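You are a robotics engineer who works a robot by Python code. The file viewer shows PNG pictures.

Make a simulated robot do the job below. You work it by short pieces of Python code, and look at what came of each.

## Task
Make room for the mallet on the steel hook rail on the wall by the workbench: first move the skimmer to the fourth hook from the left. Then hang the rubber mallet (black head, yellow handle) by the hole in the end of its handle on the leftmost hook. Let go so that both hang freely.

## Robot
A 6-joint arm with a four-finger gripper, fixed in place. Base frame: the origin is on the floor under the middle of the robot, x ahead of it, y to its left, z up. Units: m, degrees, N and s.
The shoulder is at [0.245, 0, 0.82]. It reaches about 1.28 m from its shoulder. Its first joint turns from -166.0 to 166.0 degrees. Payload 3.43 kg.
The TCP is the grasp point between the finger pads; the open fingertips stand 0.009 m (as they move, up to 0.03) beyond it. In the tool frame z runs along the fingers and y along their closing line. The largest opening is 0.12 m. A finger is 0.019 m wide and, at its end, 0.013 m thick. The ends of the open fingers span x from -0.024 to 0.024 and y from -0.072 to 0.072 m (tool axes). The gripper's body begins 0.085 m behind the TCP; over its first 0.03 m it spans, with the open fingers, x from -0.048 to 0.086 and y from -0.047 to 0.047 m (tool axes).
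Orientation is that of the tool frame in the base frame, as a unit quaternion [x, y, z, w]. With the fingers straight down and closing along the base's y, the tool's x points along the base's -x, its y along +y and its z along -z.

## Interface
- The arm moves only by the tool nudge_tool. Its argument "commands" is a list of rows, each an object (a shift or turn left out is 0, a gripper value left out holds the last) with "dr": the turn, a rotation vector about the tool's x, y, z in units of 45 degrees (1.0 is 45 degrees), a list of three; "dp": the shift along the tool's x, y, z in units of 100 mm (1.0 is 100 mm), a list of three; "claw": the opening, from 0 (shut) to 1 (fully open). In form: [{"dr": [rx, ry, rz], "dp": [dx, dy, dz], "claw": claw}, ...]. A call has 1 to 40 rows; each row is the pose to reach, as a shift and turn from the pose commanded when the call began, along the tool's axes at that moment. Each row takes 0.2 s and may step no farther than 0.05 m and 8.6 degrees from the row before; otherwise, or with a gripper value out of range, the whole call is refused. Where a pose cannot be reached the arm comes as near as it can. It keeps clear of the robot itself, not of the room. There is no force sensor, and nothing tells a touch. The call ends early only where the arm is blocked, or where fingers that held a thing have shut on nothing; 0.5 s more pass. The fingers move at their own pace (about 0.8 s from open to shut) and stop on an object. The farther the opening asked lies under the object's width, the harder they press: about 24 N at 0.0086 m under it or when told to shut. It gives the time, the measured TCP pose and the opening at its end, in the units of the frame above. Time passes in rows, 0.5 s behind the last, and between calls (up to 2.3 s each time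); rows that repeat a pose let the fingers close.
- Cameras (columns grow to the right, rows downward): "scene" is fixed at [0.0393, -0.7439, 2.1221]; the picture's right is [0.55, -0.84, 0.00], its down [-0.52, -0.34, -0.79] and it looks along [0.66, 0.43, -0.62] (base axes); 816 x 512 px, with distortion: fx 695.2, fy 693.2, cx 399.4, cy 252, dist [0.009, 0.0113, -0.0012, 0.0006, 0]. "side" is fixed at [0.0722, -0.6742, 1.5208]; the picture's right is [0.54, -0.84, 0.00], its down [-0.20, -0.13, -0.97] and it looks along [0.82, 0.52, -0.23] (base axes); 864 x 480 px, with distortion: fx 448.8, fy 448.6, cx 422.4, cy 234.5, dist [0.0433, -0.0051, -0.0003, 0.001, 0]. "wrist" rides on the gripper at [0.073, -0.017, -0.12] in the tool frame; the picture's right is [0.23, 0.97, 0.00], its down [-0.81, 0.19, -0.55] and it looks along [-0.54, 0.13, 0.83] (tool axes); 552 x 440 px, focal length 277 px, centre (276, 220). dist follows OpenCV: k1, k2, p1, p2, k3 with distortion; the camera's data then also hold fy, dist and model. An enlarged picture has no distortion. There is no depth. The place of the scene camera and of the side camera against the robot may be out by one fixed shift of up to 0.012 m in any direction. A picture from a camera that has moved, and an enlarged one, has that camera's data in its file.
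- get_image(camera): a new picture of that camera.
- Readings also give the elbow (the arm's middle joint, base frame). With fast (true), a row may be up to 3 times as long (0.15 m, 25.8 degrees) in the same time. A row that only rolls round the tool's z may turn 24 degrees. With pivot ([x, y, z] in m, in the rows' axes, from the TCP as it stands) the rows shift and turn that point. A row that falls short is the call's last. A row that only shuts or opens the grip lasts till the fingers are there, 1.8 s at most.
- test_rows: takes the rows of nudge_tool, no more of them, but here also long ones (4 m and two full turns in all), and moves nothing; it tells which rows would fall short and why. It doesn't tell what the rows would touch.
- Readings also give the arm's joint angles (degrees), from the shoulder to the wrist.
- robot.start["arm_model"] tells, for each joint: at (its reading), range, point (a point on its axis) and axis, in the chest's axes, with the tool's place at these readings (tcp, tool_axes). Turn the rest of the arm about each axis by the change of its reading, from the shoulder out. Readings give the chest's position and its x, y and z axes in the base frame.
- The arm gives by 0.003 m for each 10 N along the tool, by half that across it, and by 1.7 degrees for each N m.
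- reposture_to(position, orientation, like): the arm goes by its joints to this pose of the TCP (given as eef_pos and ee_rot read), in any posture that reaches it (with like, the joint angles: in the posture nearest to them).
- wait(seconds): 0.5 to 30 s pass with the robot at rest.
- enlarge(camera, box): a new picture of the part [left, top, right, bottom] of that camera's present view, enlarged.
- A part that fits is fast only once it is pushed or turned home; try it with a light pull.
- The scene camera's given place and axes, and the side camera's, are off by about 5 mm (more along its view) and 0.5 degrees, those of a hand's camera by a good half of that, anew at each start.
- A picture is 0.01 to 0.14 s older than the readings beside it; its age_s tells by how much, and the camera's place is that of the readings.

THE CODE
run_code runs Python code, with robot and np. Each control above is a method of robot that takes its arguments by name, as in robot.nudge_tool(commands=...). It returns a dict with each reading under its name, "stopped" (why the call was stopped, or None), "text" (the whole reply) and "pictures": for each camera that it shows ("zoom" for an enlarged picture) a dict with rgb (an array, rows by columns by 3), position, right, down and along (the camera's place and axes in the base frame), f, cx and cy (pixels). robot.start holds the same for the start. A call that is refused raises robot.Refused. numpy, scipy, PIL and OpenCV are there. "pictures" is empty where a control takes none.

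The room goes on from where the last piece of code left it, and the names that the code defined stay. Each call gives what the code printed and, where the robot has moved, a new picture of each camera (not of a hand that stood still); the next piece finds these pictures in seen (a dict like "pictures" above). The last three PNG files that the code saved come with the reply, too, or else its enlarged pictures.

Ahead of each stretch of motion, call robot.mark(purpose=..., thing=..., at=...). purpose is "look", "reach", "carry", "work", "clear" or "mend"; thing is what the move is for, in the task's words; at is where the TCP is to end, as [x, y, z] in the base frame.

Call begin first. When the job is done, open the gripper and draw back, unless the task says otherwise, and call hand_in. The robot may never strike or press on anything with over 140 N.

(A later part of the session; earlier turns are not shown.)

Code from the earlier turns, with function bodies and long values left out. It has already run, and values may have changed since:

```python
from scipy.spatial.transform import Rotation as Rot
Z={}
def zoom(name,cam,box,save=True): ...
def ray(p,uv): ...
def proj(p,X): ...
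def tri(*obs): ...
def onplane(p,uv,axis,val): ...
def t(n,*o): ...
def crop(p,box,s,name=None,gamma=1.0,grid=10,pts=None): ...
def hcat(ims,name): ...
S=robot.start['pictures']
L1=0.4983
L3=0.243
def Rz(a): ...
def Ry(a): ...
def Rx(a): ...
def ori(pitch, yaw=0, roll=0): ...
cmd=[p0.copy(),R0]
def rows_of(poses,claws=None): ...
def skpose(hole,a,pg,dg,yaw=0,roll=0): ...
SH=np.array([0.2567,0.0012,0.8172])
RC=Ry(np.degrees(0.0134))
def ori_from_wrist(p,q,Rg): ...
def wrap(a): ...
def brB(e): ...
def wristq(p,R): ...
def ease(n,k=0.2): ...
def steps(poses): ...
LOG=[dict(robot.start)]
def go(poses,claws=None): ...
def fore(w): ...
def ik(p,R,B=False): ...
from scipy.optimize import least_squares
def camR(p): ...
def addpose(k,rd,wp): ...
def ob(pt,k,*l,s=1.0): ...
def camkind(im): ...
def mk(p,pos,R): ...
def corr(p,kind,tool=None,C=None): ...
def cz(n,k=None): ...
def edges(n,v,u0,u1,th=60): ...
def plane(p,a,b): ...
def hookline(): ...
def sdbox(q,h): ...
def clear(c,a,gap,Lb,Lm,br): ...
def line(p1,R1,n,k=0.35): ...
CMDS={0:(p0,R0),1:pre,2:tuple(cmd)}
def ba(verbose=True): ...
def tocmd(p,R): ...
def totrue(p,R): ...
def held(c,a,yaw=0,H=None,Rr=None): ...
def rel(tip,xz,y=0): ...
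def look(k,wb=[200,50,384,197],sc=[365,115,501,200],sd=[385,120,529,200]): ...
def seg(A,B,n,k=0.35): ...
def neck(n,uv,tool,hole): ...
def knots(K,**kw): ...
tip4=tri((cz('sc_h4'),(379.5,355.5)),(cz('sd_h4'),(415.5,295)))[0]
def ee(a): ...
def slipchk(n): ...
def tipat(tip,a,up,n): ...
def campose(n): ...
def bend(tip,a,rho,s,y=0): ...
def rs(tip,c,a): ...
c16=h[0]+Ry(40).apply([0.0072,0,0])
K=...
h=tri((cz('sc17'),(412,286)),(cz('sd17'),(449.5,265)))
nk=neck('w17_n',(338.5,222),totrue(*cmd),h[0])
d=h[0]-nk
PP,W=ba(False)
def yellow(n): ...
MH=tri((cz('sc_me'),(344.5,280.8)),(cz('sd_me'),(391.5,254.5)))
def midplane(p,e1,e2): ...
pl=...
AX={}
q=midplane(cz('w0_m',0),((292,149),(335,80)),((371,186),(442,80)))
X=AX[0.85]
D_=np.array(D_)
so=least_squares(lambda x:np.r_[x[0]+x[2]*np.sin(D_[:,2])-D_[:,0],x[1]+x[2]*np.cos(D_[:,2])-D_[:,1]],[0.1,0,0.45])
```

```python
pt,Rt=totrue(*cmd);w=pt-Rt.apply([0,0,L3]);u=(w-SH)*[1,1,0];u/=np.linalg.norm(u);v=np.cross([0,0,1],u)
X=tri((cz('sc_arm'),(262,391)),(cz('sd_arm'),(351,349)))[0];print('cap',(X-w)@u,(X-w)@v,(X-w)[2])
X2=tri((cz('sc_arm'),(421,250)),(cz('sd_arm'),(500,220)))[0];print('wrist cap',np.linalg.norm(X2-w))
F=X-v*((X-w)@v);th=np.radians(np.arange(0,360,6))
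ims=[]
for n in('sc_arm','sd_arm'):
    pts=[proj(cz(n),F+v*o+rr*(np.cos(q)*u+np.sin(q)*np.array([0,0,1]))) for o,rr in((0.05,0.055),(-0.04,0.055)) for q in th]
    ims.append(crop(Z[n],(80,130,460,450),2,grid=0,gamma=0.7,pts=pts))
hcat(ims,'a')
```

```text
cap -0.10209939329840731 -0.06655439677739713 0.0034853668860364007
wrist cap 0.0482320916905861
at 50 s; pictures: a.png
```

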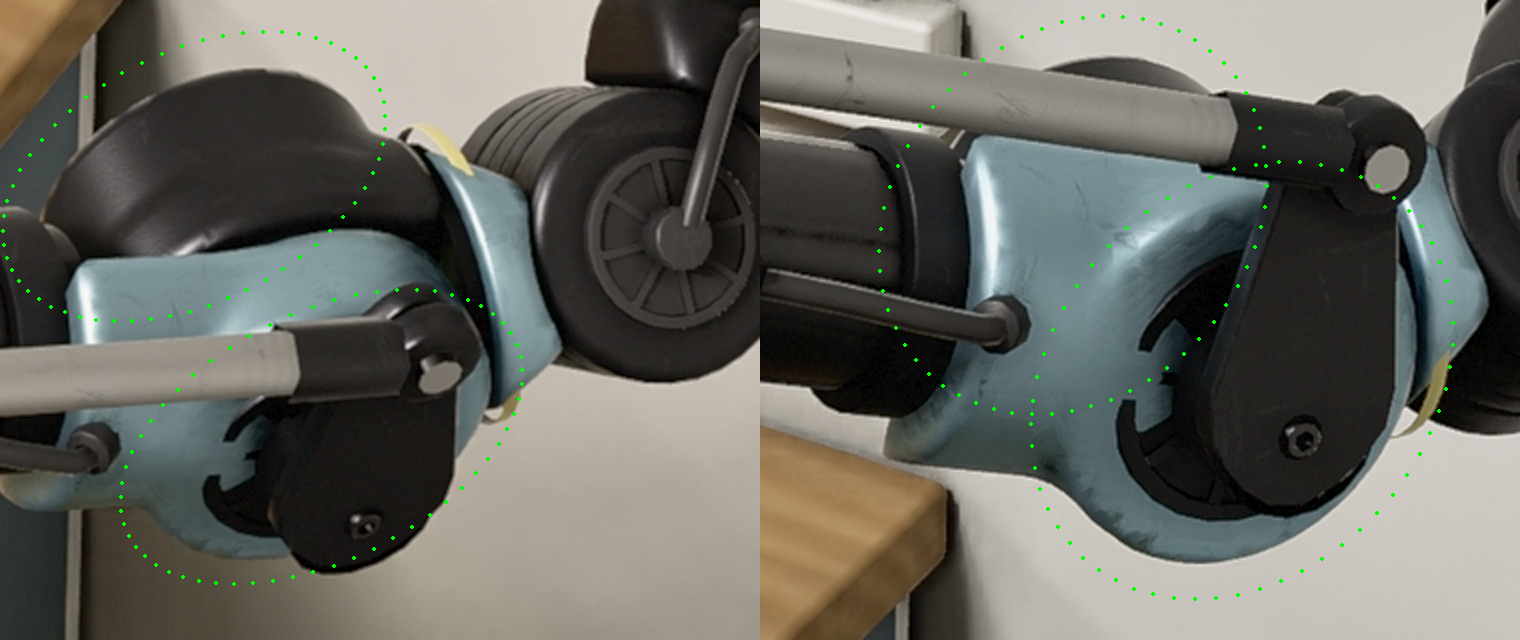

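```python
def armpts(p,R,op=0.04):
    w=p-R.apply([0,0,L3]);u=(w-SH)*[1,1,0];u/=np.linalg.norm(u);v=np.cross([0,0,1],u);z=np.array([0,0,1.])
    F=w-0.102*u+0.003*z;d=F-SH;D=np.linalg.norm(d);Lf=0.45
    a1=np.arctan2(d[2],d@u)+np.arccos(np.clip((L1**2+D*D-Lf**2)/(2*L1*D),-1,1));E=SH+L1*(np.cos(a1)*u+np.sin(a1)*z)
    out=[('fore',E+(F-E)*s,0.04) for s in np.linspace(0,1,20)]+[('elbow',E,0.1),('wrist',w,0.065)]+[('upper',SH+(E-SH)*s,0.06) for s in np.linspace(0,1,12)]
    out+=[('house',F+v*o+0.048*(np.cos(q)*u+np.sin(q)*z),0.0) for o in(0.048,-0.07) for q in np.radians(np.arange(0,360,20))]
    out+=[('flange',p+R.apply([0,0,-0.18]),0.04)]+[('body',p+R.apply([x,y,zz]),0.0) for x in(-.035,.035) for y in(-.047,.047) for zz in(-.085,-.12,-.155)]+[('cam',p+R.apply([0.081,-0.019,-0.132]),0.026)]
    out+=[('fing',p+R.apply([x,y*(op/2+0.009),0.025]),0.004) for x in(-.02,.02) for y in(-1,1)]+[('fing',p+R.apply([x,y*(op/2+0.013),zz]),0.011) for x in(-.016,.016) for y in(-1,1) for zz in(-0.004,-0.038)]
    return out
BOX={'guard':([0.695,0.059,0.92],[0.793,0.2,1.132]),'machine':([0.58,0.088,0.85],[0.8,0.45,1.115]),'table':([0.47,-0.148,0.0],[1.1,2,0.851]),'shelf':([0.772,-0.008,1.478],[1.1,1,1.503]),'wall':([1.08,-2,0],[1.3,2,3]),'skimmer':([1.025,-0.505,1.1],[1.07,-0.395,1.22])}
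def check(path,extra=None,op=0.04):
    best={}
    for i,(p,R) in enumerate(path):
        pts=armpts(p,R,op)+(extra(p,R) if extra else [])
        Xs=np.array([q[1] for q in pts]);rr=np.array([q[2] for q in pts])
        for b,(lo,hi) in BOX.items():
            lo=np.array(lo);hi=np.array(hi);d=sdbox(Xs-(lo+hi)/2,(hi-lo)/2)-rr;j=d.argmin()
            if b not in best or d[j]<best[b][0]:best[b]=(round(float(d[j]),3),pts[j][0],i)
    print(best)
ax=AX[0.885]-AX[0.76];ax/=np.linalg.norm(ax);myaw=np.degrees(np.arctan2(ax[1],ax[0]));print(myaw,np.degrees(np.arcsin(ax[2])))
gm=AX[0.85]+ax*0.010
Rm=Rz(myaw)*Rx(10)*ori(-97);GM=(gm-Rm.apply([0,0,0.0165]),Rm);print(GM[0],ik(*GM))
check([GM])
preM=(GM[0]-Rm.apply([0,0,0.075]),Rm)
A=totrue(*cmd);back=(A[0]+np.array([-0.06,0,-0.03]),A[1])
qa=brB(wristq(*back));qb=wristq(*preM);print(qa,qb)
p_clear=[(A[0]+(back[0]-A[0])*s,A[1]) for s in(0.12,0.4,0.75,1)]
def bez(P,s):
    P=np.array(P)
    while len(P)>1:P=P[:-1]*(1-s)+P[1:]*s
    return P[0]
p_reach=[];R=A[1]
for s in ease(32,0.15):
    p=bez([back[0],back[0]+[-0.09,0.06,-0.04],preM[0]+[0.0,-0.12,0.10],preM[0]],s);R=ori_from_wrist(p,qa+(qb-qa)*s,R);p_reach.append((p,R))
check(p_clear[1:]+p_reach+[GM])
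pa=[tocmd(*q) for q in p_clear+p_reach];print(steps(pa));print(robot.test_rows(commands=rows_of(pa+[tocmd(*GM)]))['text'])
# the mallet in the hand, for reach at the hook
ey=np.cross([0,0,1],ax);ey/=np.linalg.norm(ey);ez=np.cross(ax,ey)
Ro=Rot.from_matrix(np.array([-ez,-ey,-ax]).T);print(np.linalg.det(np.array([-ez,-ey,-ax])))
hm=MH[0]-ez*0.013;HM=Rm.inv().apply(hm-GM[0]);RM=Ro.inv()*Rm;print(HM,(MH[0]-gm)@ez,(MH[0]-gm)@ey)
for a in(82,76,60,45,30,15,10,5,0):
    q=totrue(*held(rel(W['tip1'],(0,18 if a>70 else -15)),a,0,HM,RM));print(a,q[0],ik(*q))
```

```text
-7.547788305415298 3.3703146645988125
[0.8615 0.029  0.8918] [  1.6  10.7  95.9   5.9 702.1]
{'guard': (0.023, 'house', 0), 'machine': (0.045, 'fing', 0), 'table': (0.005, 'fing', 0), 'shelf': (0.275, 'fore', 0), 'wall': (0.13, 'wrist', 0), 'skimmer': (0.339, 'wrist', 0)}
[ -47.6274  -50.3229 -119.9119] [10.5694 96.1395  4.6285]
{'guard': (0.023, 'house', 35), 'machine': (0.045, 'fing', 35), 'table': (0.005, 'fing', 35), 'shelf': (0.167, 'wrist', 26), 'wall': (0.035, 'fing', 0), 'skimmer': (0.015, 'fing', 0)}
(np.float64(0.0242), np.float64(8.35))
would fall short: row 16, 17, 31 (row 16: the arm can't take that pose from this posture; short by 0.009 m and 3.0 degrees; another posture of the arm reaches the last pose)
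1.0000000000000004
[ 0.2127 -0.0044  0.0515] 0.01628226841462268 -0.002800055433732586
82 [ 0.8079 -0.1494  1.4724] [  13.2   -5.7   69.9  168.2 1008. ]
76 [ 0.811  -0.1494  1.4497] [ 13.8  -4.3  64.1 168.2 970.6]
60 [ 0.8305 -0.1494  1.359 ] [ 14.9   0.   48.5 167.6 843.1]
45 [ 0.8626 -0.1494  1.3117] [ 15.2   5.   34.1 166.3 758.9]
30 [ 0.9058 -0.1494  1.2743] [ 14.6  11.8  19.6 162.9 692.6]
15 [ 0.9573 -0.1494  1.2494] [ 13.4  38.    5.6 140.  654.8]
10 [ 0.9756 -0.1494  1.2442] [ 12.9  99.2   3.   79.8 650. ]
5 [ 0.9944 -0.1494  1.2407] [ 12.4 155.9   5.9  24.1 649.4]
0 [ 1.0134 -0.1494  1.2387] [ 11.9 170.3  10.5  10.6 653. ]
at 50 s; pictures: scene, wrist, side
```

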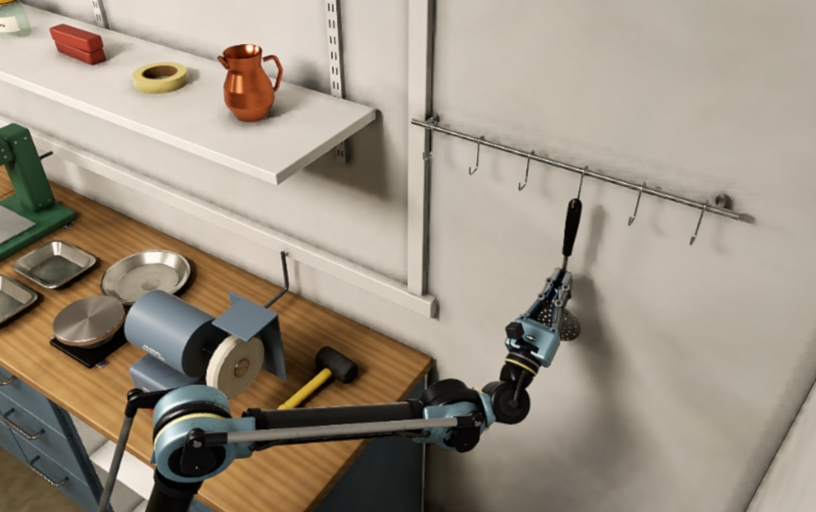

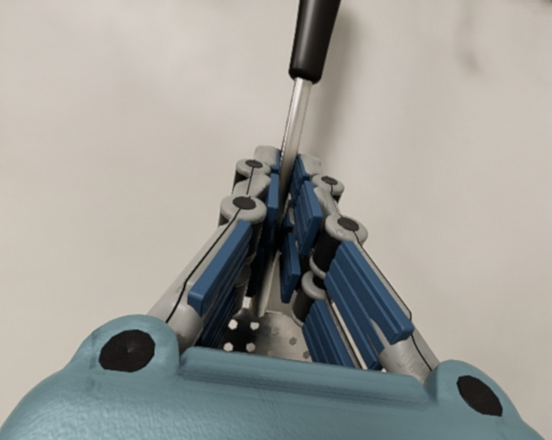

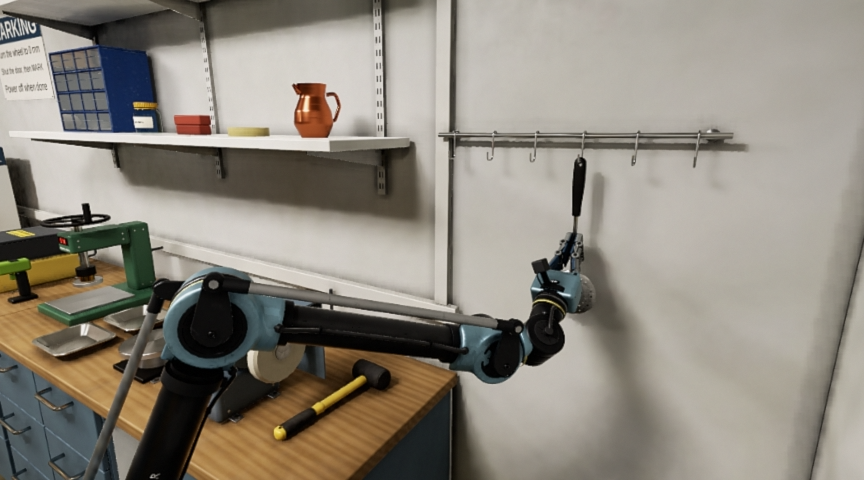

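```python
for l in LOG[::2]:
    R=Rot.from_quat(l['ee_rot']);Fr=R*Rot.from_euler('ZYZ',l['joint angles'][4:],degrees=True).inv()
    print((fore(np.array(l['eef_pos'])-R.apply([0,0,L3])).inv()*Fr).as_rotvec(degrees=True))
def reach(p,R):
    w=p-R.apply([0,0,L3])-SH;return round(float(np.hypot(np.hypot(w[0],w[1])-0.102,w[2]+0.003)),3)
ax=(AX[0.885]+AX[0.85])/2-(MH[0]-[0,0,0.015]);ax/=np.linalg.norm(ax);myaw=np.degrees(np.arctan2(ax[1],ax[0]));print(myaw,np.degrees(np.arcsin(ax[2])))
gm=AX[0.85]+ax*0.008
Rm=Rz(myaw)*Rx(10)*ori(-99.5);GM=(gm-Rm.apply([0,0,0.017]),Rm);preM=(GM[0]-Rm.apply([0,0,0.075]),Rm)
qb=wristq(*preM)
for N in(32,33,34,35):
    p_reach=[];R=A[1];js=[]
    for s in ease(N,0.15):
        p=bez([back[0],back[0]+[-0.09,0.06,-0.04],preM[0]+[0.0,-0.12,0.10],preM[0]],s);R=ori_from_wrist(p,qa+(qb-qa)*s,R);p_reach.append((p,R));js.append((qa+(qb-qa)*s)[1])
    pa=[tocmd(*q) for q in p_clear+p_reach];tx=robot.test_rows(commands=rows_of(pa+[tocmd(*GM)]))['text']
    print(N,steps(pa),[round(j,1) for j in js if abs(j)<6],tx)
    if tx.startswith('every') and steps(pa)[1]<8.6:break
check(p_clear[1:]+p_reach+[GM])
```

```text
[-0.1095  0.7778 -0.0629]
[ 0.0008  0.7785 -0.003 ]
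[-0.2704  0.7626  0.0124]
[-0.0672  0.7717  0.1199]
[-0.0972  0.7787  0.0155]
[-0.3959  0.7363 -0.0649]
[-0.2389  0.6353  0.0119]
[-0.0725  0.7268  0.0686]
[-0.0972  0.6928 -0.0771]
-6.831049207558199 3.035660987357303
32 (np.float64(0.0242), np.float64(8.38)) [np.float64(-3.2), np.float64(2.3)] would fall short: row 16, 17, 18, 31 (row 16: the arm can't take that pose from this posture; short by 0.012 m and 5.0 degrees; another posture of the arm reaches the last pose)
33 (np.float64(0.0235), np.float64(8.13)) [np.float64(-5.0), np.float64(0.3), np.float64(5.6)] would fall short: row 16, 17, 18, 19, 20, 21, 22, 23, 24, 32 (row 16: the arm can't take that pose from this posture; short by 0.005 m and 2.0 degrees; another posture of the arm reaches the last pose)
34 (np.float64(0.0235), np.float64(7.89)) [np.float64(-1.6), np.float64(3.6)] would fall short: row 17, 18, 19, 20, 21, 22, 23, 24, 25, 33 (row 17: the arm can't take that pose from this posture; short by 0.018 m and 7.0 degrees; another posture of the arm reaches the last pose)
35 (np.float64(0.0235), np.float64(7.66)) [np.float64(-3.3), np.float64(1.7)] would fall short: row 17, 18, 19, 20, 33 (row 17: the arm can't take that pose from this posture; short by 0.01 m and 4.0 degrees; another posture of the arm reaches the last pose)
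{'guard': (0.024, 'house', 38), 'machine': (0.043, 'fing', 38), 'table': (0.004, 'fing', 38), 'shelf': (0.163, 'wrist', 28), 'wall': (0.035, 'fing', 0), 'skimmer': (0.015, 'fing', 0)}
at 50 s; pictures: scene, wrist, side
```

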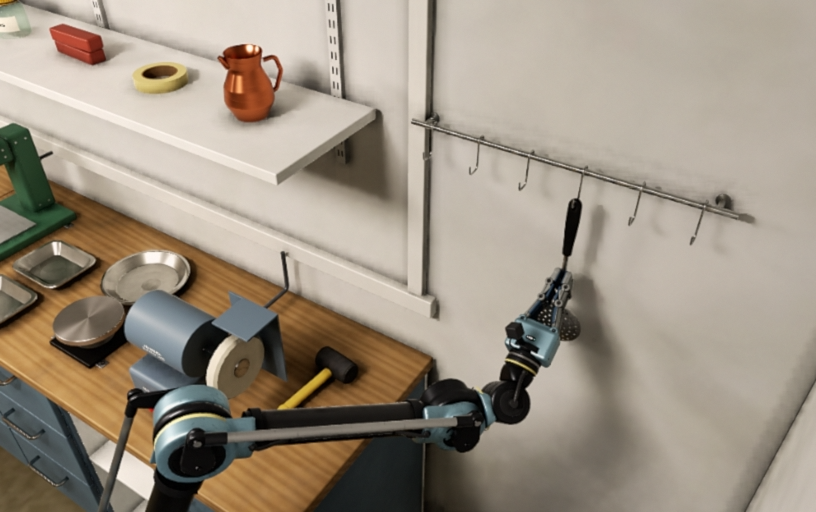

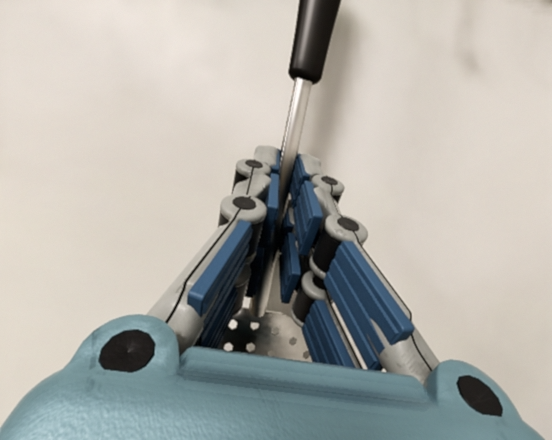

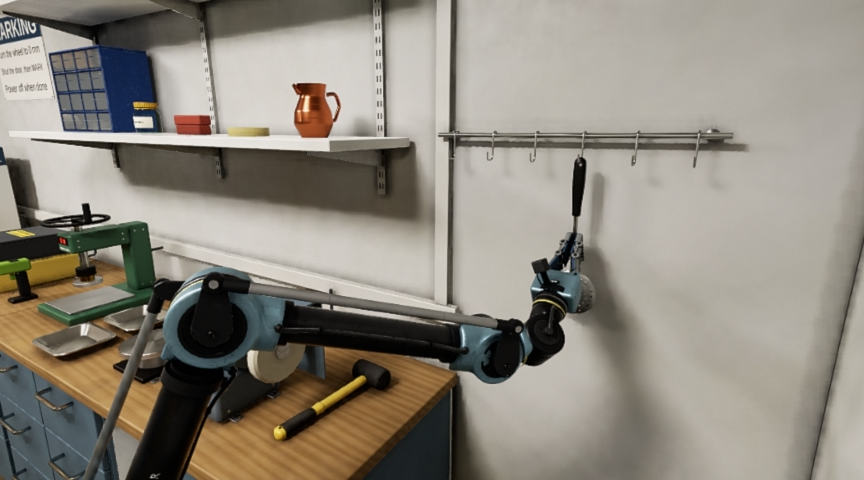

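```python
def fore(w):
    w=RC.inv().apply(w-SH);yaw=np.degrees(np.arctan2(w[1],w[0]))
    return RC*Rz(yaw)*Ry(90)
qa=brB(wristq(*back));qb=wristq(*preM)
for N in(32,33,34,35):
    p_reach=[];R=A[1];js=[]
    for s in ease(N,0.15):
        p=bez([back[0],back[0]+[-0.09,0.06,-0.04],preM[0]+[0.0,-0.12,0.10],preM[0]],s);R=ori_from_wrist(p,qa+(qb-qa)*s,R);p_reach.append((p,R));js.append((qa+(qb-qa)*s)[1])
    pa=[tocmd(*q) for q in p_clear+p_reach];tx=robot.test_rows(commands=rows_of(pa+[tocmd(*GM)]))['text']
    print(N,steps(pa),[round(j,1) for j in js if abs(j)<6],tx)
    if tx.startswith('every') and steps(pa)[1]<8.6:break
check(p_clear[1:]+p_reach+[GM])
```

```text
32 (np.float64(0.0242), np.float64(8.37)) [np.float64(-3.7), np.float64(1.7)] would fall short: row 31 (row 31: joint 4 at its end (1 is at the shoulder); short by 0.009 m and 190.0 degrees; another posture of the arm reaches the last pose)
33 (np.float64(0.0235), np.float64(8.12)) [np.float64(-5.6), np.float64(-0.3), np.float64(5.0)] would fall short: row 32 (row 32: joint 4 at its end (1 is at the shoulder); short by 0.008 m and 189.0 degrees; another posture of the arm reaches the last pose)
34 (np.float64(0.0235), np.float64(7.88)) [np.float64(-2.1), np.float64(3.0)] would fall short: row 33 (row 33: joint 4 at its end (1 is at the shoulder); short by 0.008 m and 188.0 degrees; another posture of the arm reaches the last pose)
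35 (np.float64(0.0235), np.float64(7.66)) [np.float64(-3.9), np.float64(1.1)] would fall short: row 33 (row 33: joint 4 at its end (1 is at the shoulder); short by 0.009 m and 192.0 degrees; another posture of the arm reaches the last pose)
{'guard': (0.024, 'house', 38), 'machine': (0.043, 'fing', 38), 'table': (0.004, 'fing', 38), 'shelf': (0.163, 'wrist', 28), 'wall': (0.035, 'fing', 0), 'skimmer': (0.015, 'fing', 0)}
at 50 s; pictures: scene, wrist, side
```

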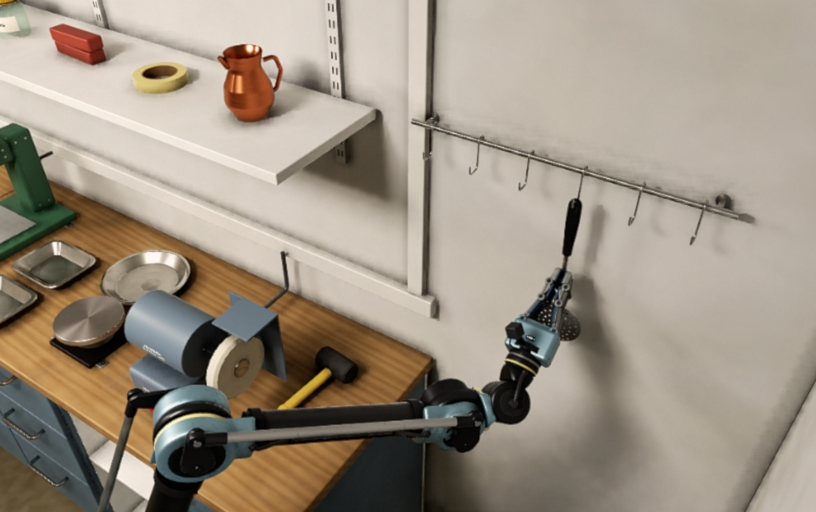

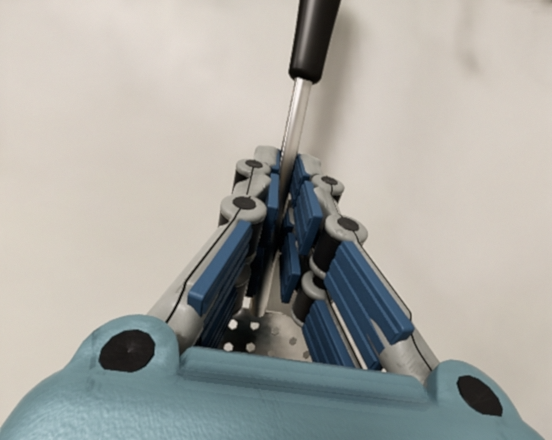

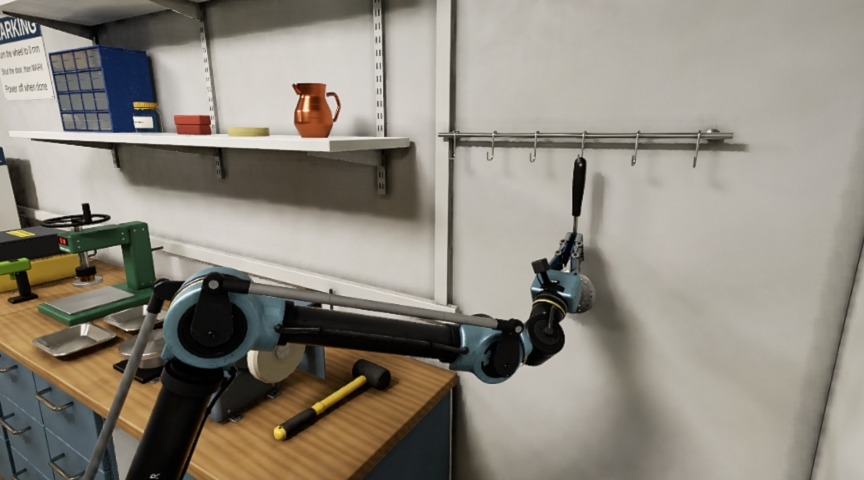

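```python
def rows_of(poses,claws=None):
    out=[];prev=np.zeros(3)
    for i,(p,R) in enumerate(poses):
        v=(cmd[1].inv()*R).as_rotvec(degrees=True);n=np.linalg.norm(v)
        if n>1e-6:
            alt=v/n*(n-360)
            if np.linalg.norm(alt-prev)<np.linalg.norm(v-prev):v=alt
        prev=v
        r={'dp':(cmd[1].inv().apply(p-cmd[0])/0.1).tolist(),'dr':(v/45).tolist()}
        if claws is not None and claws[i] is not None: r['claw']=float(claws[i])
        out.append(r)
    return out
p_reach=[];R=A[1]
for s in ease(34,0.15):
    p=bez([back[0],back[0]+[-0.09,0.06,-0.04],preM[0]+[0.0,-0.12,0.10],preM[0]],s);R=ori_from_wrist(p,qa+(qb-qa)*s,R);p_reach.append((p,R))
pa=[tocmd(*q) for q in p_clear+p_reach];tx=robot.test_rows(commands=rows_of(pa+[tocmd(*GM)]))['text'];print(tx)
if tx.startswith('every'):
    robot.mark(purpose='clear',thing='skimmer',at=back[0].tolist())
    r=go([tuple(cmd)]+seg(tuple(cmd),tocmd(*back),5),[0.33]*6)
```

```text
every row is in reach
time: 51.7
eef_pos: [0.9725, -0.451, 1.2418]
ee_rot: [0.493, 0.003, 0.87, 0.003]
width: 0.0392
joint angles: [41.8, 19.4, 0.0, 111.7, -47.3, -50.7, -120.8]
elbow: [0.3676, -0.1096, 1.2903]
joints allow a turn about the tool's z of: [290.0, -50.0]
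chest position: [0.2568, 0.0004, 0.8163]
chest axes: [[0.9999, 0.0, -0.0134], [0.0, 1.0, 0.0001], [0.0134, -0.0001, 0.9999]]
stopped None err mm [-2.6341  0.1204  1.7354] deg [-0.1584 -0.0621 -0.1622]
at 52 s; pictures: scene, wrist, side
```

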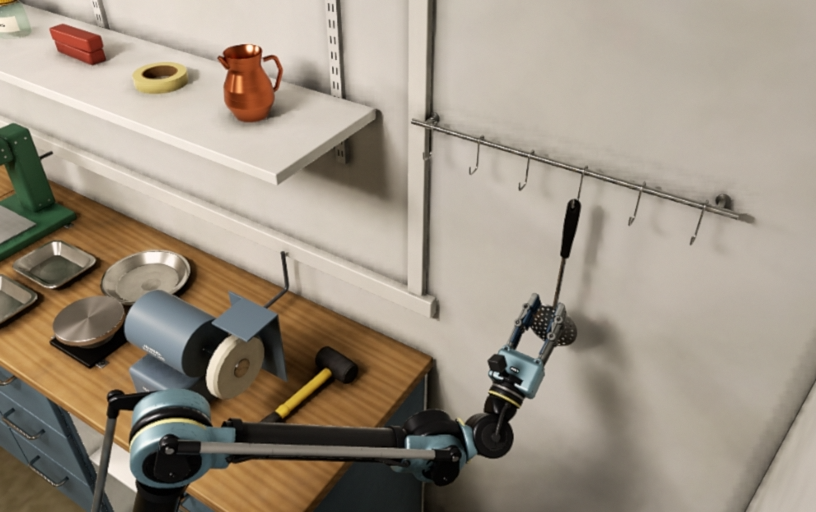

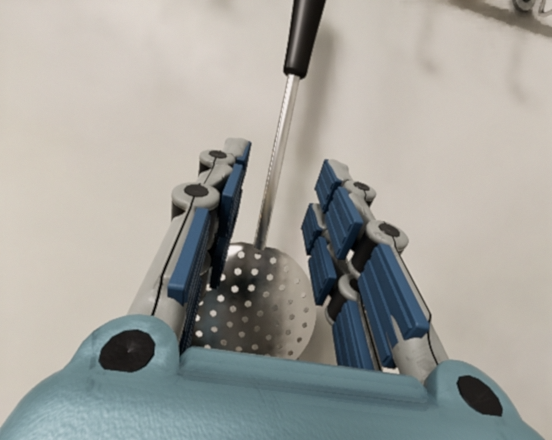

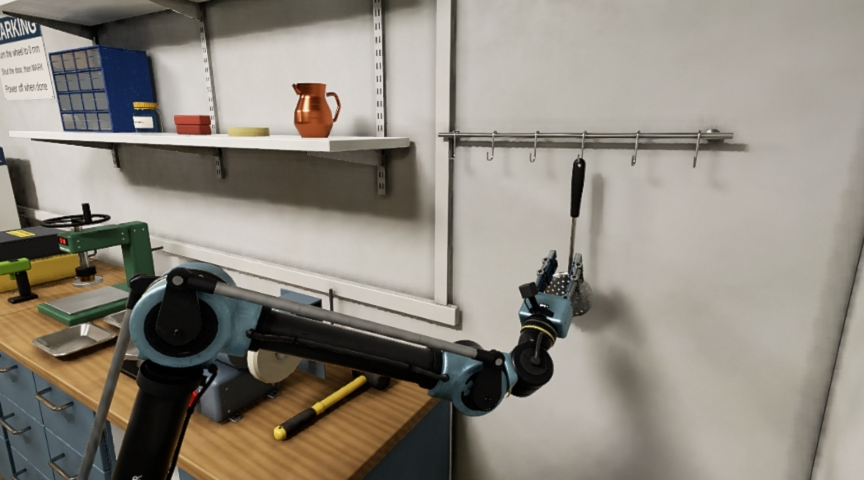

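```python
pa=[tocmd(*q) for q in p_reach];tx=robot.test_rows(commands=rows_of(pa+[tocmd(*GM)]))['text'];print(tx)
if tx.startswith('every'):
    robot.mark(purpose='reach',thing='rubber mallet',at=GM[0].tolist())
    r=go(pa)
    look(18,wb=[130,60,440,307],sc=[200,210,440,360],sd=[230,230,500,380]);addpose(18,r,Z['w18']);CMDS[18]=tuple(cmd)
    crop(Z['w18'],(0,0,552,440),2,'a',gamma=0.7,grid=20)
```

```text
every row is in reach
time: 58.9
eef_pos: [0.8695, 0.0149, 0.9655]
ee_rot: [0.05, 0.992, 0.091, -0.078]
width: 0.0392
joint angles: [2.8, 13.0, 0.0, 102.0, 10.6, 98.1, 3.7]
elbow: [0.3568, -0.0056, 1.3052]
joints allow a turn about the tool's z of: [160.0, -170.0]
chest position: [0.2568, 0.0005, 0.8164]
chest axes: [[0.9999, 0.0, -0.0133], [0.0, 1.0, -0.0001], [0.0133, 0.0001, 0.9999]]
stopped None err mm [-2.2516  1.132   2.1399] deg [ 0.0245 -0.0962  0.1861]
pose 18 [0.8695 0.0149 0.9655] [0.8692 0.0145 0.9666] [0.0157 0.1099 0.0589]
at 59 s; pictures: scene, wrist, side, a.png
```

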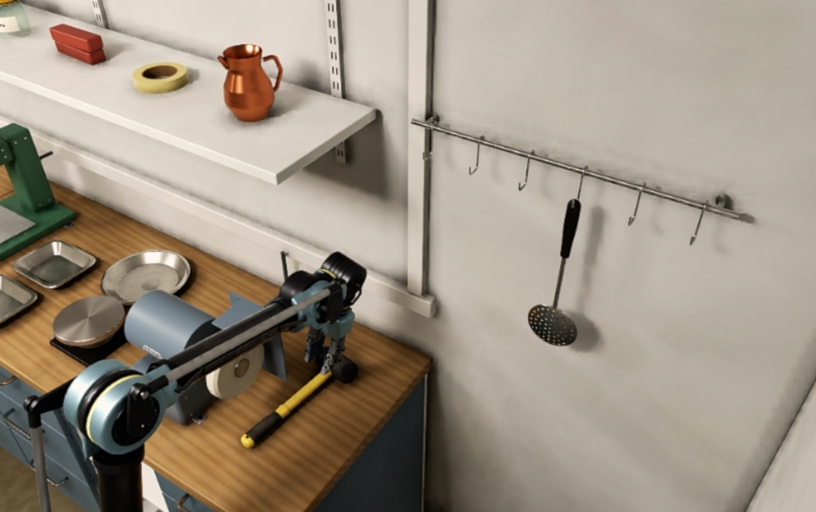

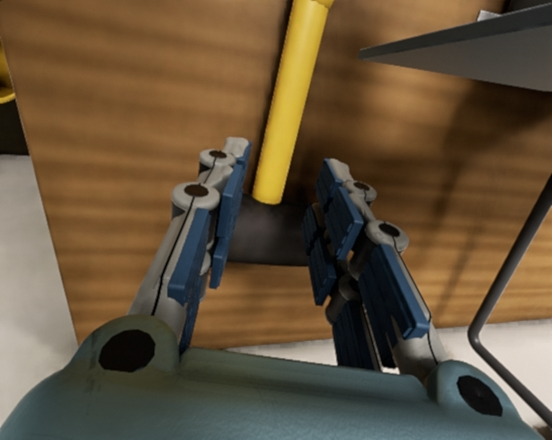

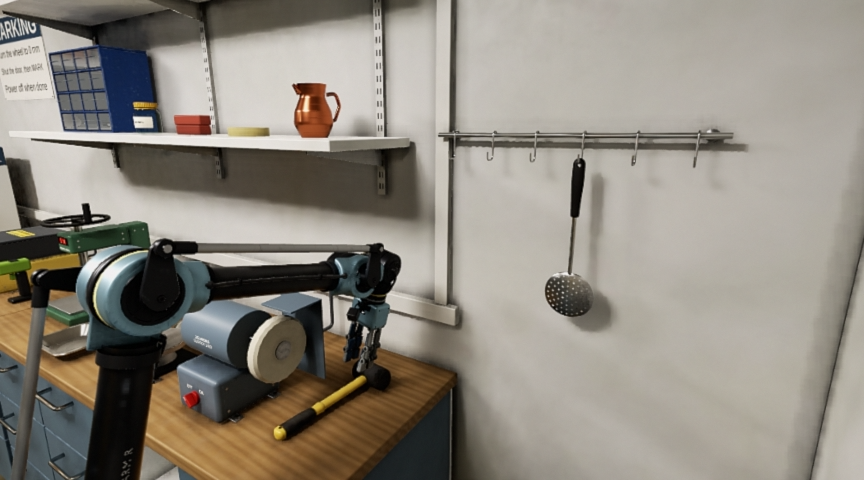

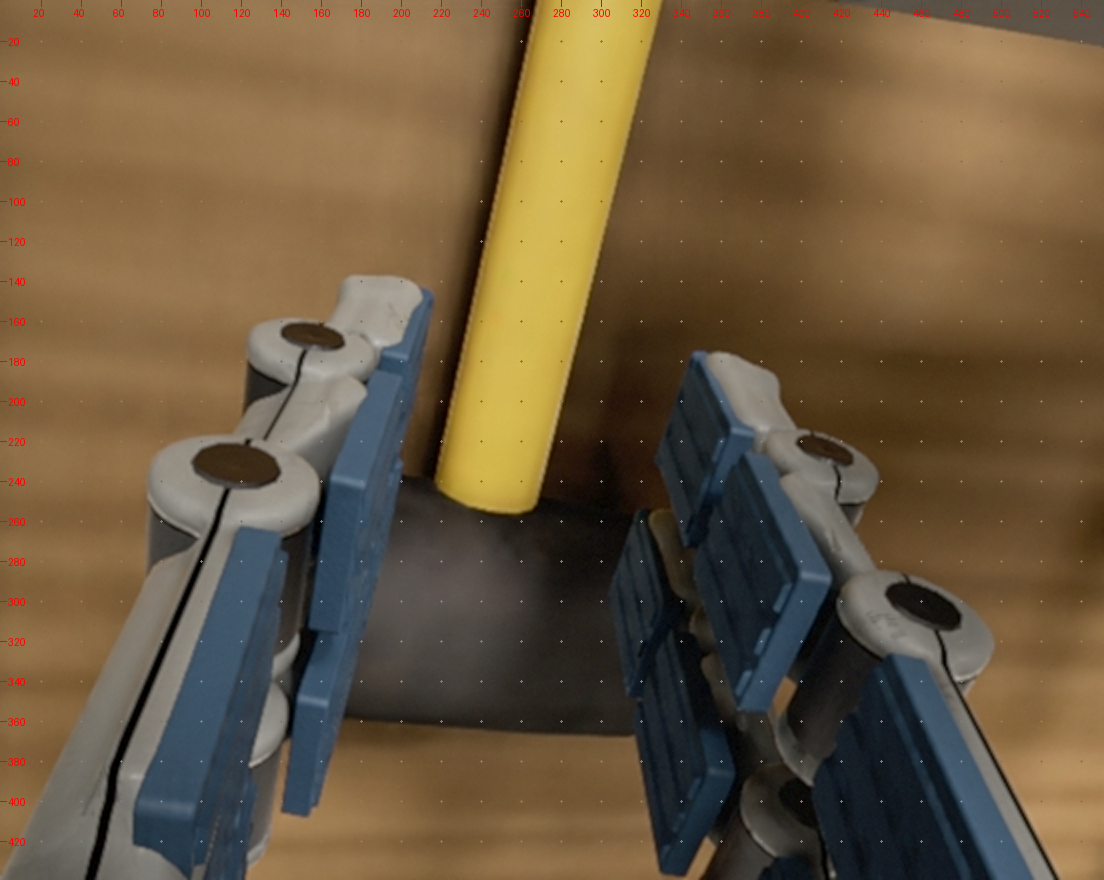

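```python
zoom('w18_g','wrist',[320,10,435,102],False)
crop(Z['w18_g'],(150,160,290,270),5,'a',gamma=0.7,grid=10)
PP,W=ba(False)
print(proj(cz('w18_g',18),tri((cz('sc_gd2'),(639,303)),(cz('sd_gd2'),(541,425)))[0]))
pl=[midplane(cz('sc_ml'),((348.5,287.5),(503.5,152.5)),((370.5,316.5),(530.5,179.5))),midplane(cz('sd_ml'),((352.5,253.5),(570.5,115.5)),((379.5,293.5),(598.5,150.5))),midplane(cz('w11_m',11),((4.5,268.5),(58,111.5)),((38.5,268.5),(90.5,118.5))),midplane(cz('w18',18),((267.5,0.5),(219,240.5)),((330.5,0.5),(269,250.5))),midplane(cz('w0_m',0),((292,149),(335,80)),((371,186),(442,80)))]
for x in(0.76,0.85,0.885):
    A_=np.array([q[0][1:] for q in pl]);b=np.array([q[1]-q[0][0]*x for q in pl]);s=np.linalg.lstsq(A_,b,rcond=None)[0];X=np.array([x,*s]);AX[x]=X
    print(X,(A_@s-b)*1000,[round(float(1000*abs((q[2][0]@X-q[2][1])-(q[3][0]@X-q[3][1]))),1) for q in pl],PP[18][1].inv().apply(X-PP[18][0]))
hp=[midplane(cz('w18',18),((201,238),(318,255)),((172,359),(316,367))),midplane(cz('sd_mh'),((180,148),(315,211)),((218,316),(270,338))),midplane(cz('sc_mh'),((150,131),(305,231)),((170,314),(235,351))),midplane(cz('w0_m',0),((200,117),(455,229)),((110,307),(340,397)))]
for y in(0.0,0.024):
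    A_=np.array([q[0][[0,2]] for q in hp]);b=np.array([q[1]-q[0][1]*y for q in hp]);s=np.linalg.lstsq(A_,b,rcond=None)[0];X=np.array([s[0],y,s[1]])
    print('head',X,(A_@s-b)*1000,[round(float(1000*abs((q[2][0]@X-q[2][1])-(q[3][0]@X-q[3][1]))),1) for q in hp])
print(W['m_face'],W['corner'])
```

```text
[187.1288 194.6213]
[0.76   0.0438 0.8705] [-0.2964  0.1899  1.0279  0.1329  1.0392] [21.3, 21.2, 21.4, 24.1, 23.1] [ 0.0951 -0.0006  0.1136]
[0.85   0.0327 0.875 ] [-0.4443  0.2599  0.6881  0.1918  0.6749] [22.7, 21.3, 22.5, 23.7, 23.0] [ 0.0064 -0.0004  0.0942]
[0.885  0.0284 0.8767] [-0.5018  0.2871  0.5559  0.2146  0.5333] [23.3, 21.3, 23.0, 23.5, 23.0] [-0.0281 -0.0003  0.0866]
head [0.9196 0.     0.8773] [-1.1987 -0.2238 -0.5136  0.5081] [57.6, 57.2, 56.1, 55.6]
head [0.9228 0.024  0.876 ] [-1.0765  0.0692 -0.897   0.2605] [57.5, 58.6, 57.7, 55.8]
[ 0.9147 -0.0256  0.8795] [ 1.0924 -0.1471  0.851 ]
at 59 s; pictures: a.png
```

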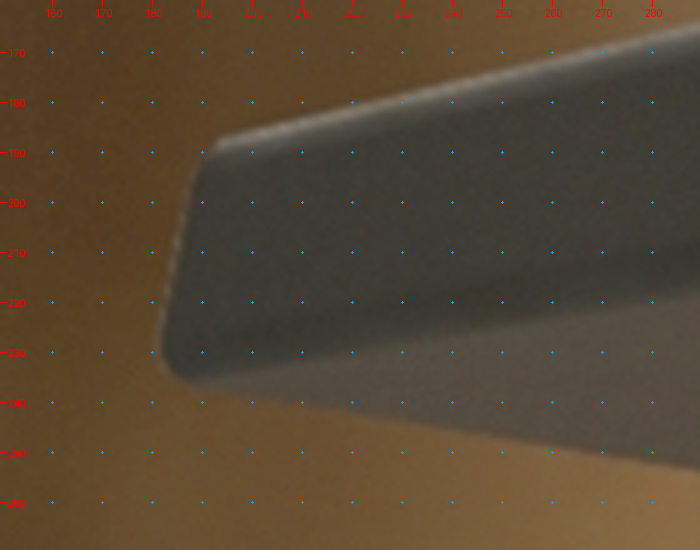

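```python
gm=AX[0.85]+ax*0.008;GM=(gm-Rm.apply([0,0,0.0165]),Rm);check([GM])
pa=seg(tuple(cmd),tocmd(*GM),7)
r=go(pa,[0.31]*7)
ok=r['stopped'] is None and np.linalg.norm(np.array(r['eef_pos'])-GM[0])<0.003
if ok: r=go([tuple(cmd)],[0.0])
look(19,wb=[130,0,440,247],sc=[190,390,326,475],sd=[215,385,359,465]);zoom('w19_h','wrist',[170,220,354,367],False);zoom('sc19_g','scene',[250,290,410,410],False);zoom('sd19_g','side',[270,320,450,420],False)
hcat([crop(Z['sc19_g'],(200,0,620,510),1.5,gamma=0.7,grid=0),crop(Z['sd19_g'],(220,0,640,480),1.5,gamma=0.7,grid=0)],'a')
hcat([crop(Z['sc19'],(290,240,410,360),5,gamma=0.6,grid=10),crop(Z['sd19'],(330,220,450,340),5,gamma=0.6,grid=10)],'b')
```

```text
{'guard': (0.024, 'house', 0), 'machine': (0.043, 'fing', 0), 'table': (0.004, 'fing', 0), 'shelf': (0.274, 'fore', 0), 'wall': (0.12, 'wrist', 0), 'skimmer': (0.334, 'wrist', 0)}
time: 60.7
eef_pos: [0.86, 0.029, 0.8928]
ee_rot: [0.05, 0.991, 0.091, -0.079]
width: 0.0361
joint angles: [1.6, 14.5, 0.0, 111.6, 10.7, 98.0, 4.9]
elbow: [0.3704, -0.0028, 1.3029]
joints allow a turn about the tool's z of: [160.0, -170.0]
chest position: [0.2568, 0.0005, 0.8163]
chest axes: [[0.9999, 0.0, -0.0134], [0.0, 1.0, 0.0], [0.0134, 0.0, 0.9999]]
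stopped None err mm [-1.5731  1.5973  3.1322] deg [0.0492 0.0818 0.2484]
time: 61.2
eef_pos: [0.8601, 0.0286, 0.8925]
ee_rot: [0.051, 0.991, 0.091, -0.08]
width: 0.0238
joint angles: [1.6, 14.5, 0.0, 111.6, 10.7, 98.0, 4.9]
elbow: [0.3693, -0.0041, 1.3007]
joints allow a turn about the tool's z of: [160.0, -170.0]
chest position: [0.2568, 0.0005, 0.8163]
chest axes: [[0.9999, 0.0, -0.0134], [0.0, 1.0, 0.0], [0.0134, 0.0, 0.9999]]
stopped None err mm [-1.4731  1.1973  2.8322] deg [0.0462 0.2059 0.1452]
at 61 s; pictures: scene, wrist, side, a.png, b.png
```

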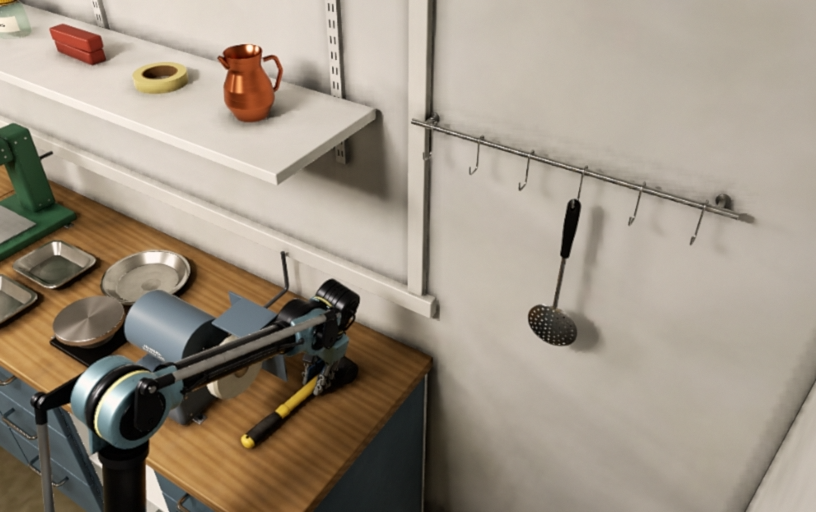

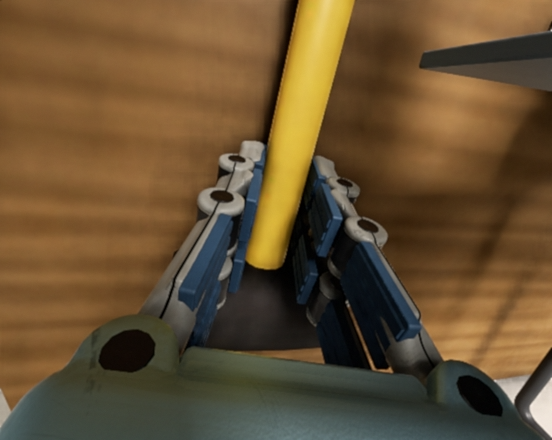

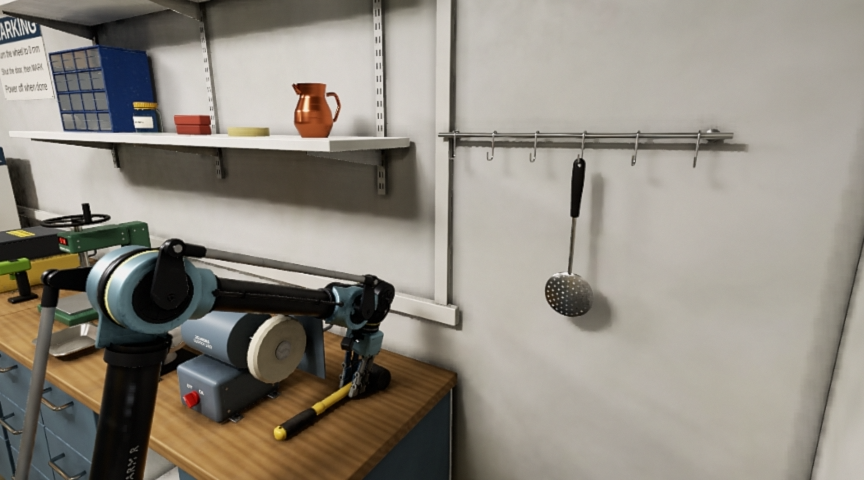

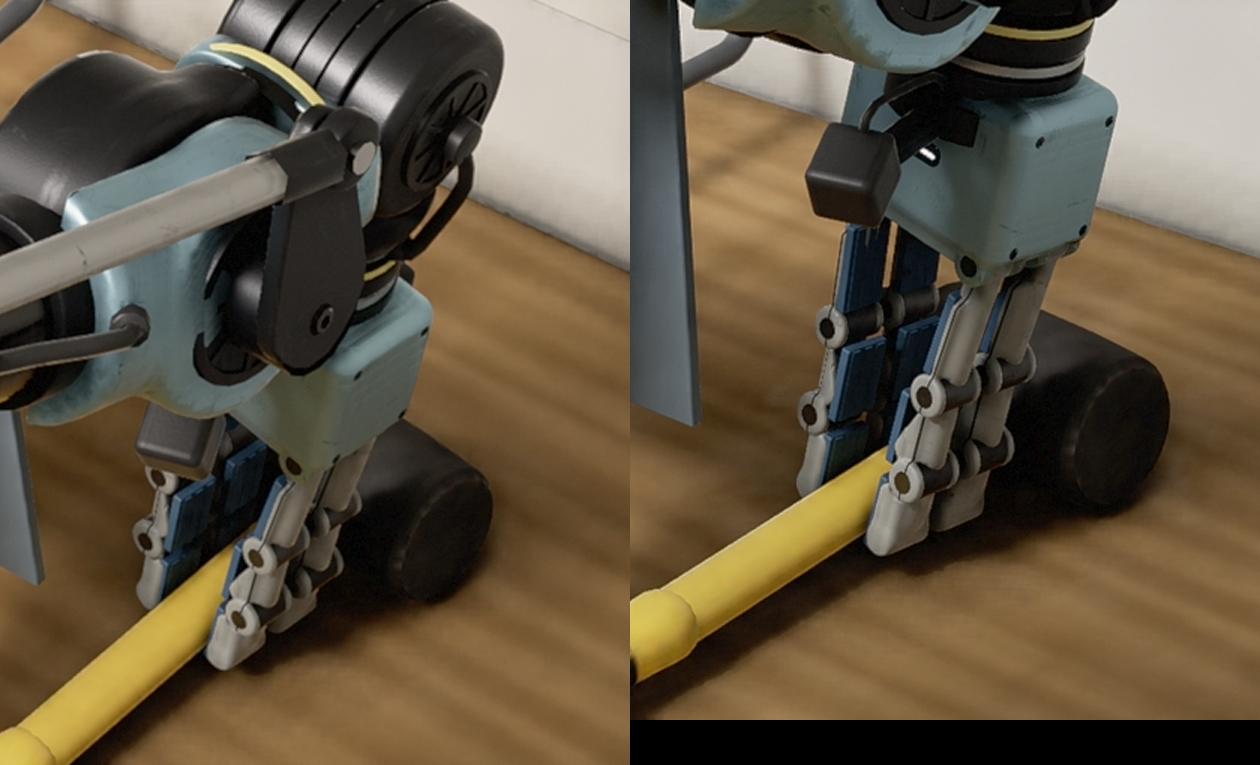

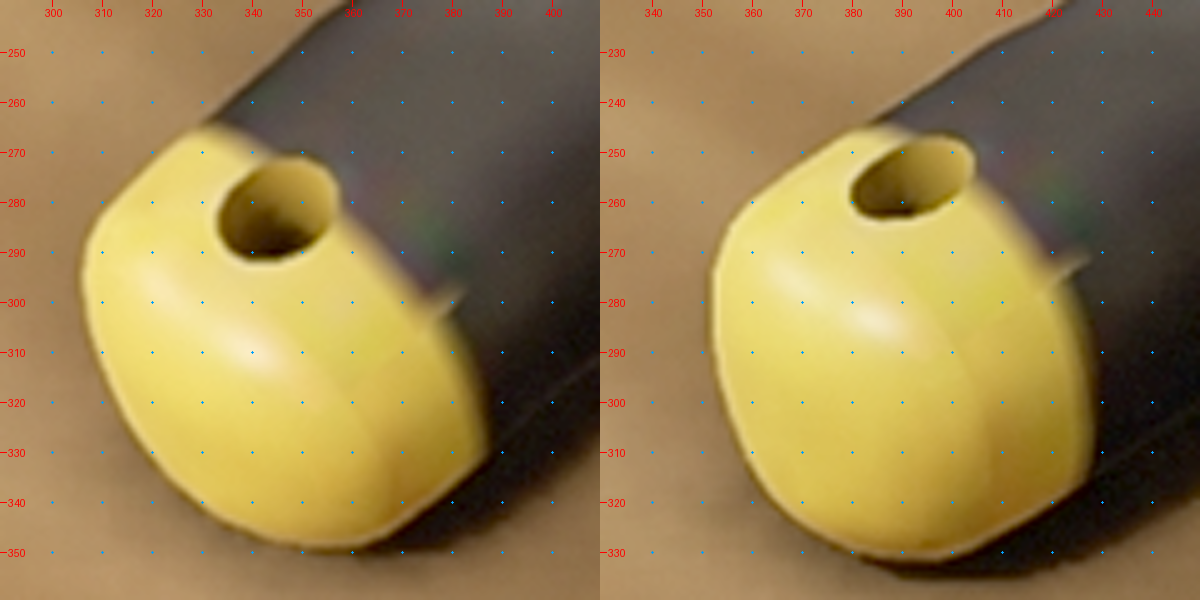

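```python
pt=(np.array(r['eef_pos'])+campose('w19')[0]+totrue(*cmd)[0])/3;Rt=totrue(*cmd)[1]
mh=tri((cz('sc19'),(345.8,281.8)),(cz('sd19'),(392.5,255.4)));print(mh)
HT=0.0135
ax=AX[0.85]-(mh[0]-[0,0,HT]);ax/=np.linalg.norm(ax);ey=np.cross([0,0,1],ax);ey/=np.linalg.norm(ey);ez=np.cross(ax,ey)
Ro=Rot.from_matrix(np.array([-ez,-ey,-ax]).T);HM=Rt.inv().apply(mh[0]-ez*HT-pt);RM=Ro.inv()*Rt;print(HM,ax)
def mallet(p,R):
    c=p+R.apply(HM);O=R*RM.inv()
    return [('handle',c+O.apply([0,0,-d]),0.018 if d<0.12 else 0.012) for d in np.linspace(0,0.25,20)]+[('head',c+O.apply([0,y,-0.279]),0.029) for y in(-0.035,0,0.035)]
hov=totrue(*held(rel(W['tip1'],(-32,26)),76,0,HM,RM));print(hov[0],ik(*hov),reach(*hov))
A=totrue(*cmd);lift=(A[0]+[-0.012,-0.10,0.085],Rz(-8)*A[1])
p_lift=[(bez([A[0],A[0]+[0,-0.012,0.025],lift[0]],s),Rz(-8*s**3)*A[1]) for s in ease(8,0.35)]
qa=wristq(*lift);qb=wristq(*hov);print(qa,qb)
def carry(lift,hov,N=34):
    qa=wristq(*lift);qb=wristq(*hov);out=[];R=lift[1]
    for s in ease(N,0.2):
        p=bez([lift[0],lift[0]+[-0.04,-0.24,0.20],hov[0]+[-0.09,-0.07,-0.08],hov[0]],s);R=ori_from_wrist(p,qa+(qb-qa)*s,R);out.append((p,R))
    return out
p_carry=carry(lift,hov)
BOX['hooks']=([1.023,-0.66,1.45],[1.08,-0.147,1.473]);BOX['rail']=([1.052,-0.7,1.45],[1.08,-0.099,1.52]);BOX['jug']=([0.8,0.05,1.5],[1.05,0.3,1.66])
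check(p_lift[1:],mallet,0.024);check(p_carry,mallet,0.024)
pa=[tocmd(*q) for q in p_lift];print(steps(pa+[tocmd(*q) for q in p_carry]))
print(robot.test_rows(commands=rows_of(pa[3::4]+[tocmd(*q) for q in p_carry]))['text'])
robot.mark(purpose='carry',thing='rubber mallet',at=[1.028,-0.15,1.236])
r=go(pa)
zoom('w20','wrist',[130,0,440,247],False);zoom('w20_h','wrist',[170,220,354,367],False)
def lookat(k,X):
    for c,n,w_,h_ in(('scene','sc',68,42.5),('side','sd',72,40)):
        u,v=proj(corr(S[c],c),X);zoom('%s%s'%(n,k),c,[int(u-w_),int(v-h_),int(u-w_)+int(2*w_),int(v-h_)+int(2*h_)],False)
    hcat([crop(Z['sc%s'%k],(328,175,488,345),4.5,gamma=0.7,grid=10),crop(Z['sd%s'%k],(352,160,512,330),4.5,gamma=0.7,grid=10)],'b')
pt,Rt=totrue(*cmd);lookat(20,pt+Rt.apply(HM))
hcat([crop(Z['w19_h'],(100,0,500,440),1.5,gamma=0.6,grid=20),crop(Z['w20_h'],(100,0,500,440),1.5,gamma=0.6,grid=20)],'a')
```

```text
(array([0.6449, 0.057 , 0.8793]), [0.0, 0.0])
[ 0.2088 -0.0022  0.0614] [ 0.9921 -0.1171  0.0443]
[ 0.7794 -0.1467  1.4617] [ 14.7  -3.4  61.6 167.  961.2] 0.923
[10.6882 98.1342  3.3548] [ -3.4461  61.6319 166.9962]
{'guard': (0.022, 'handle', 1), 'machine': (0.018, 'handle', 0), 'table': (0.004, 'handle', 0), 'shelf': (0.22, 'house', 6), 'wall': (0.12, 'wrist', 0), 'skimmer': (0.246, 'wrist', 6), 'hooks': (0.215, 'wrist', 6), 'rail': (0.23, 'wrist', 6), 'jug': (0.26, 'house', 6)}
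{'guard': (0.038, 'handle', 9), 'machine': (0.067, 'handle', 9), 'table': (0.083, 'handle', 0), 'shelf': (0.087, 'body', 31), 'wall': (0.068, 'handle', 33), 'skimmer': (0.192, 'head', 10), 'hooks': (0.019, 'handle', 30), 'rail': (0.04, 'handle', 33), 'jug': (0.127, 'cam', 32)}
(np.float64(0.0304), np.float64(7.7))
every row is in reach
time: 63.2
eef_pos: [0.8494, -0.0721, 0.9766]
ee_rot: [0.12, 0.985, 0.097, -0.072]
width: 0.0238
joint angles: [11.2, 10.9, 0.0, 101.1, 10.8, 98.4, 3.3]
elbow: [0.3367, -0.0166, 1.3098]
joints allow a turn about the tool's z of: [160.0, -170.0]
chest position: [0.2548, 0.0013, 0.8163]
chest axes: [[0.9999, 0.0, -0.0135], [0.0, 1.0, 0.0], [0.0135, 0.0, 0.9999]]
stopped None err mm [-0.3313  0.3679  1.758 ] deg [0.1435 0.035  0.124 ]
at 63 s; pictures: scene, wrist, side, b.png, a.png
```

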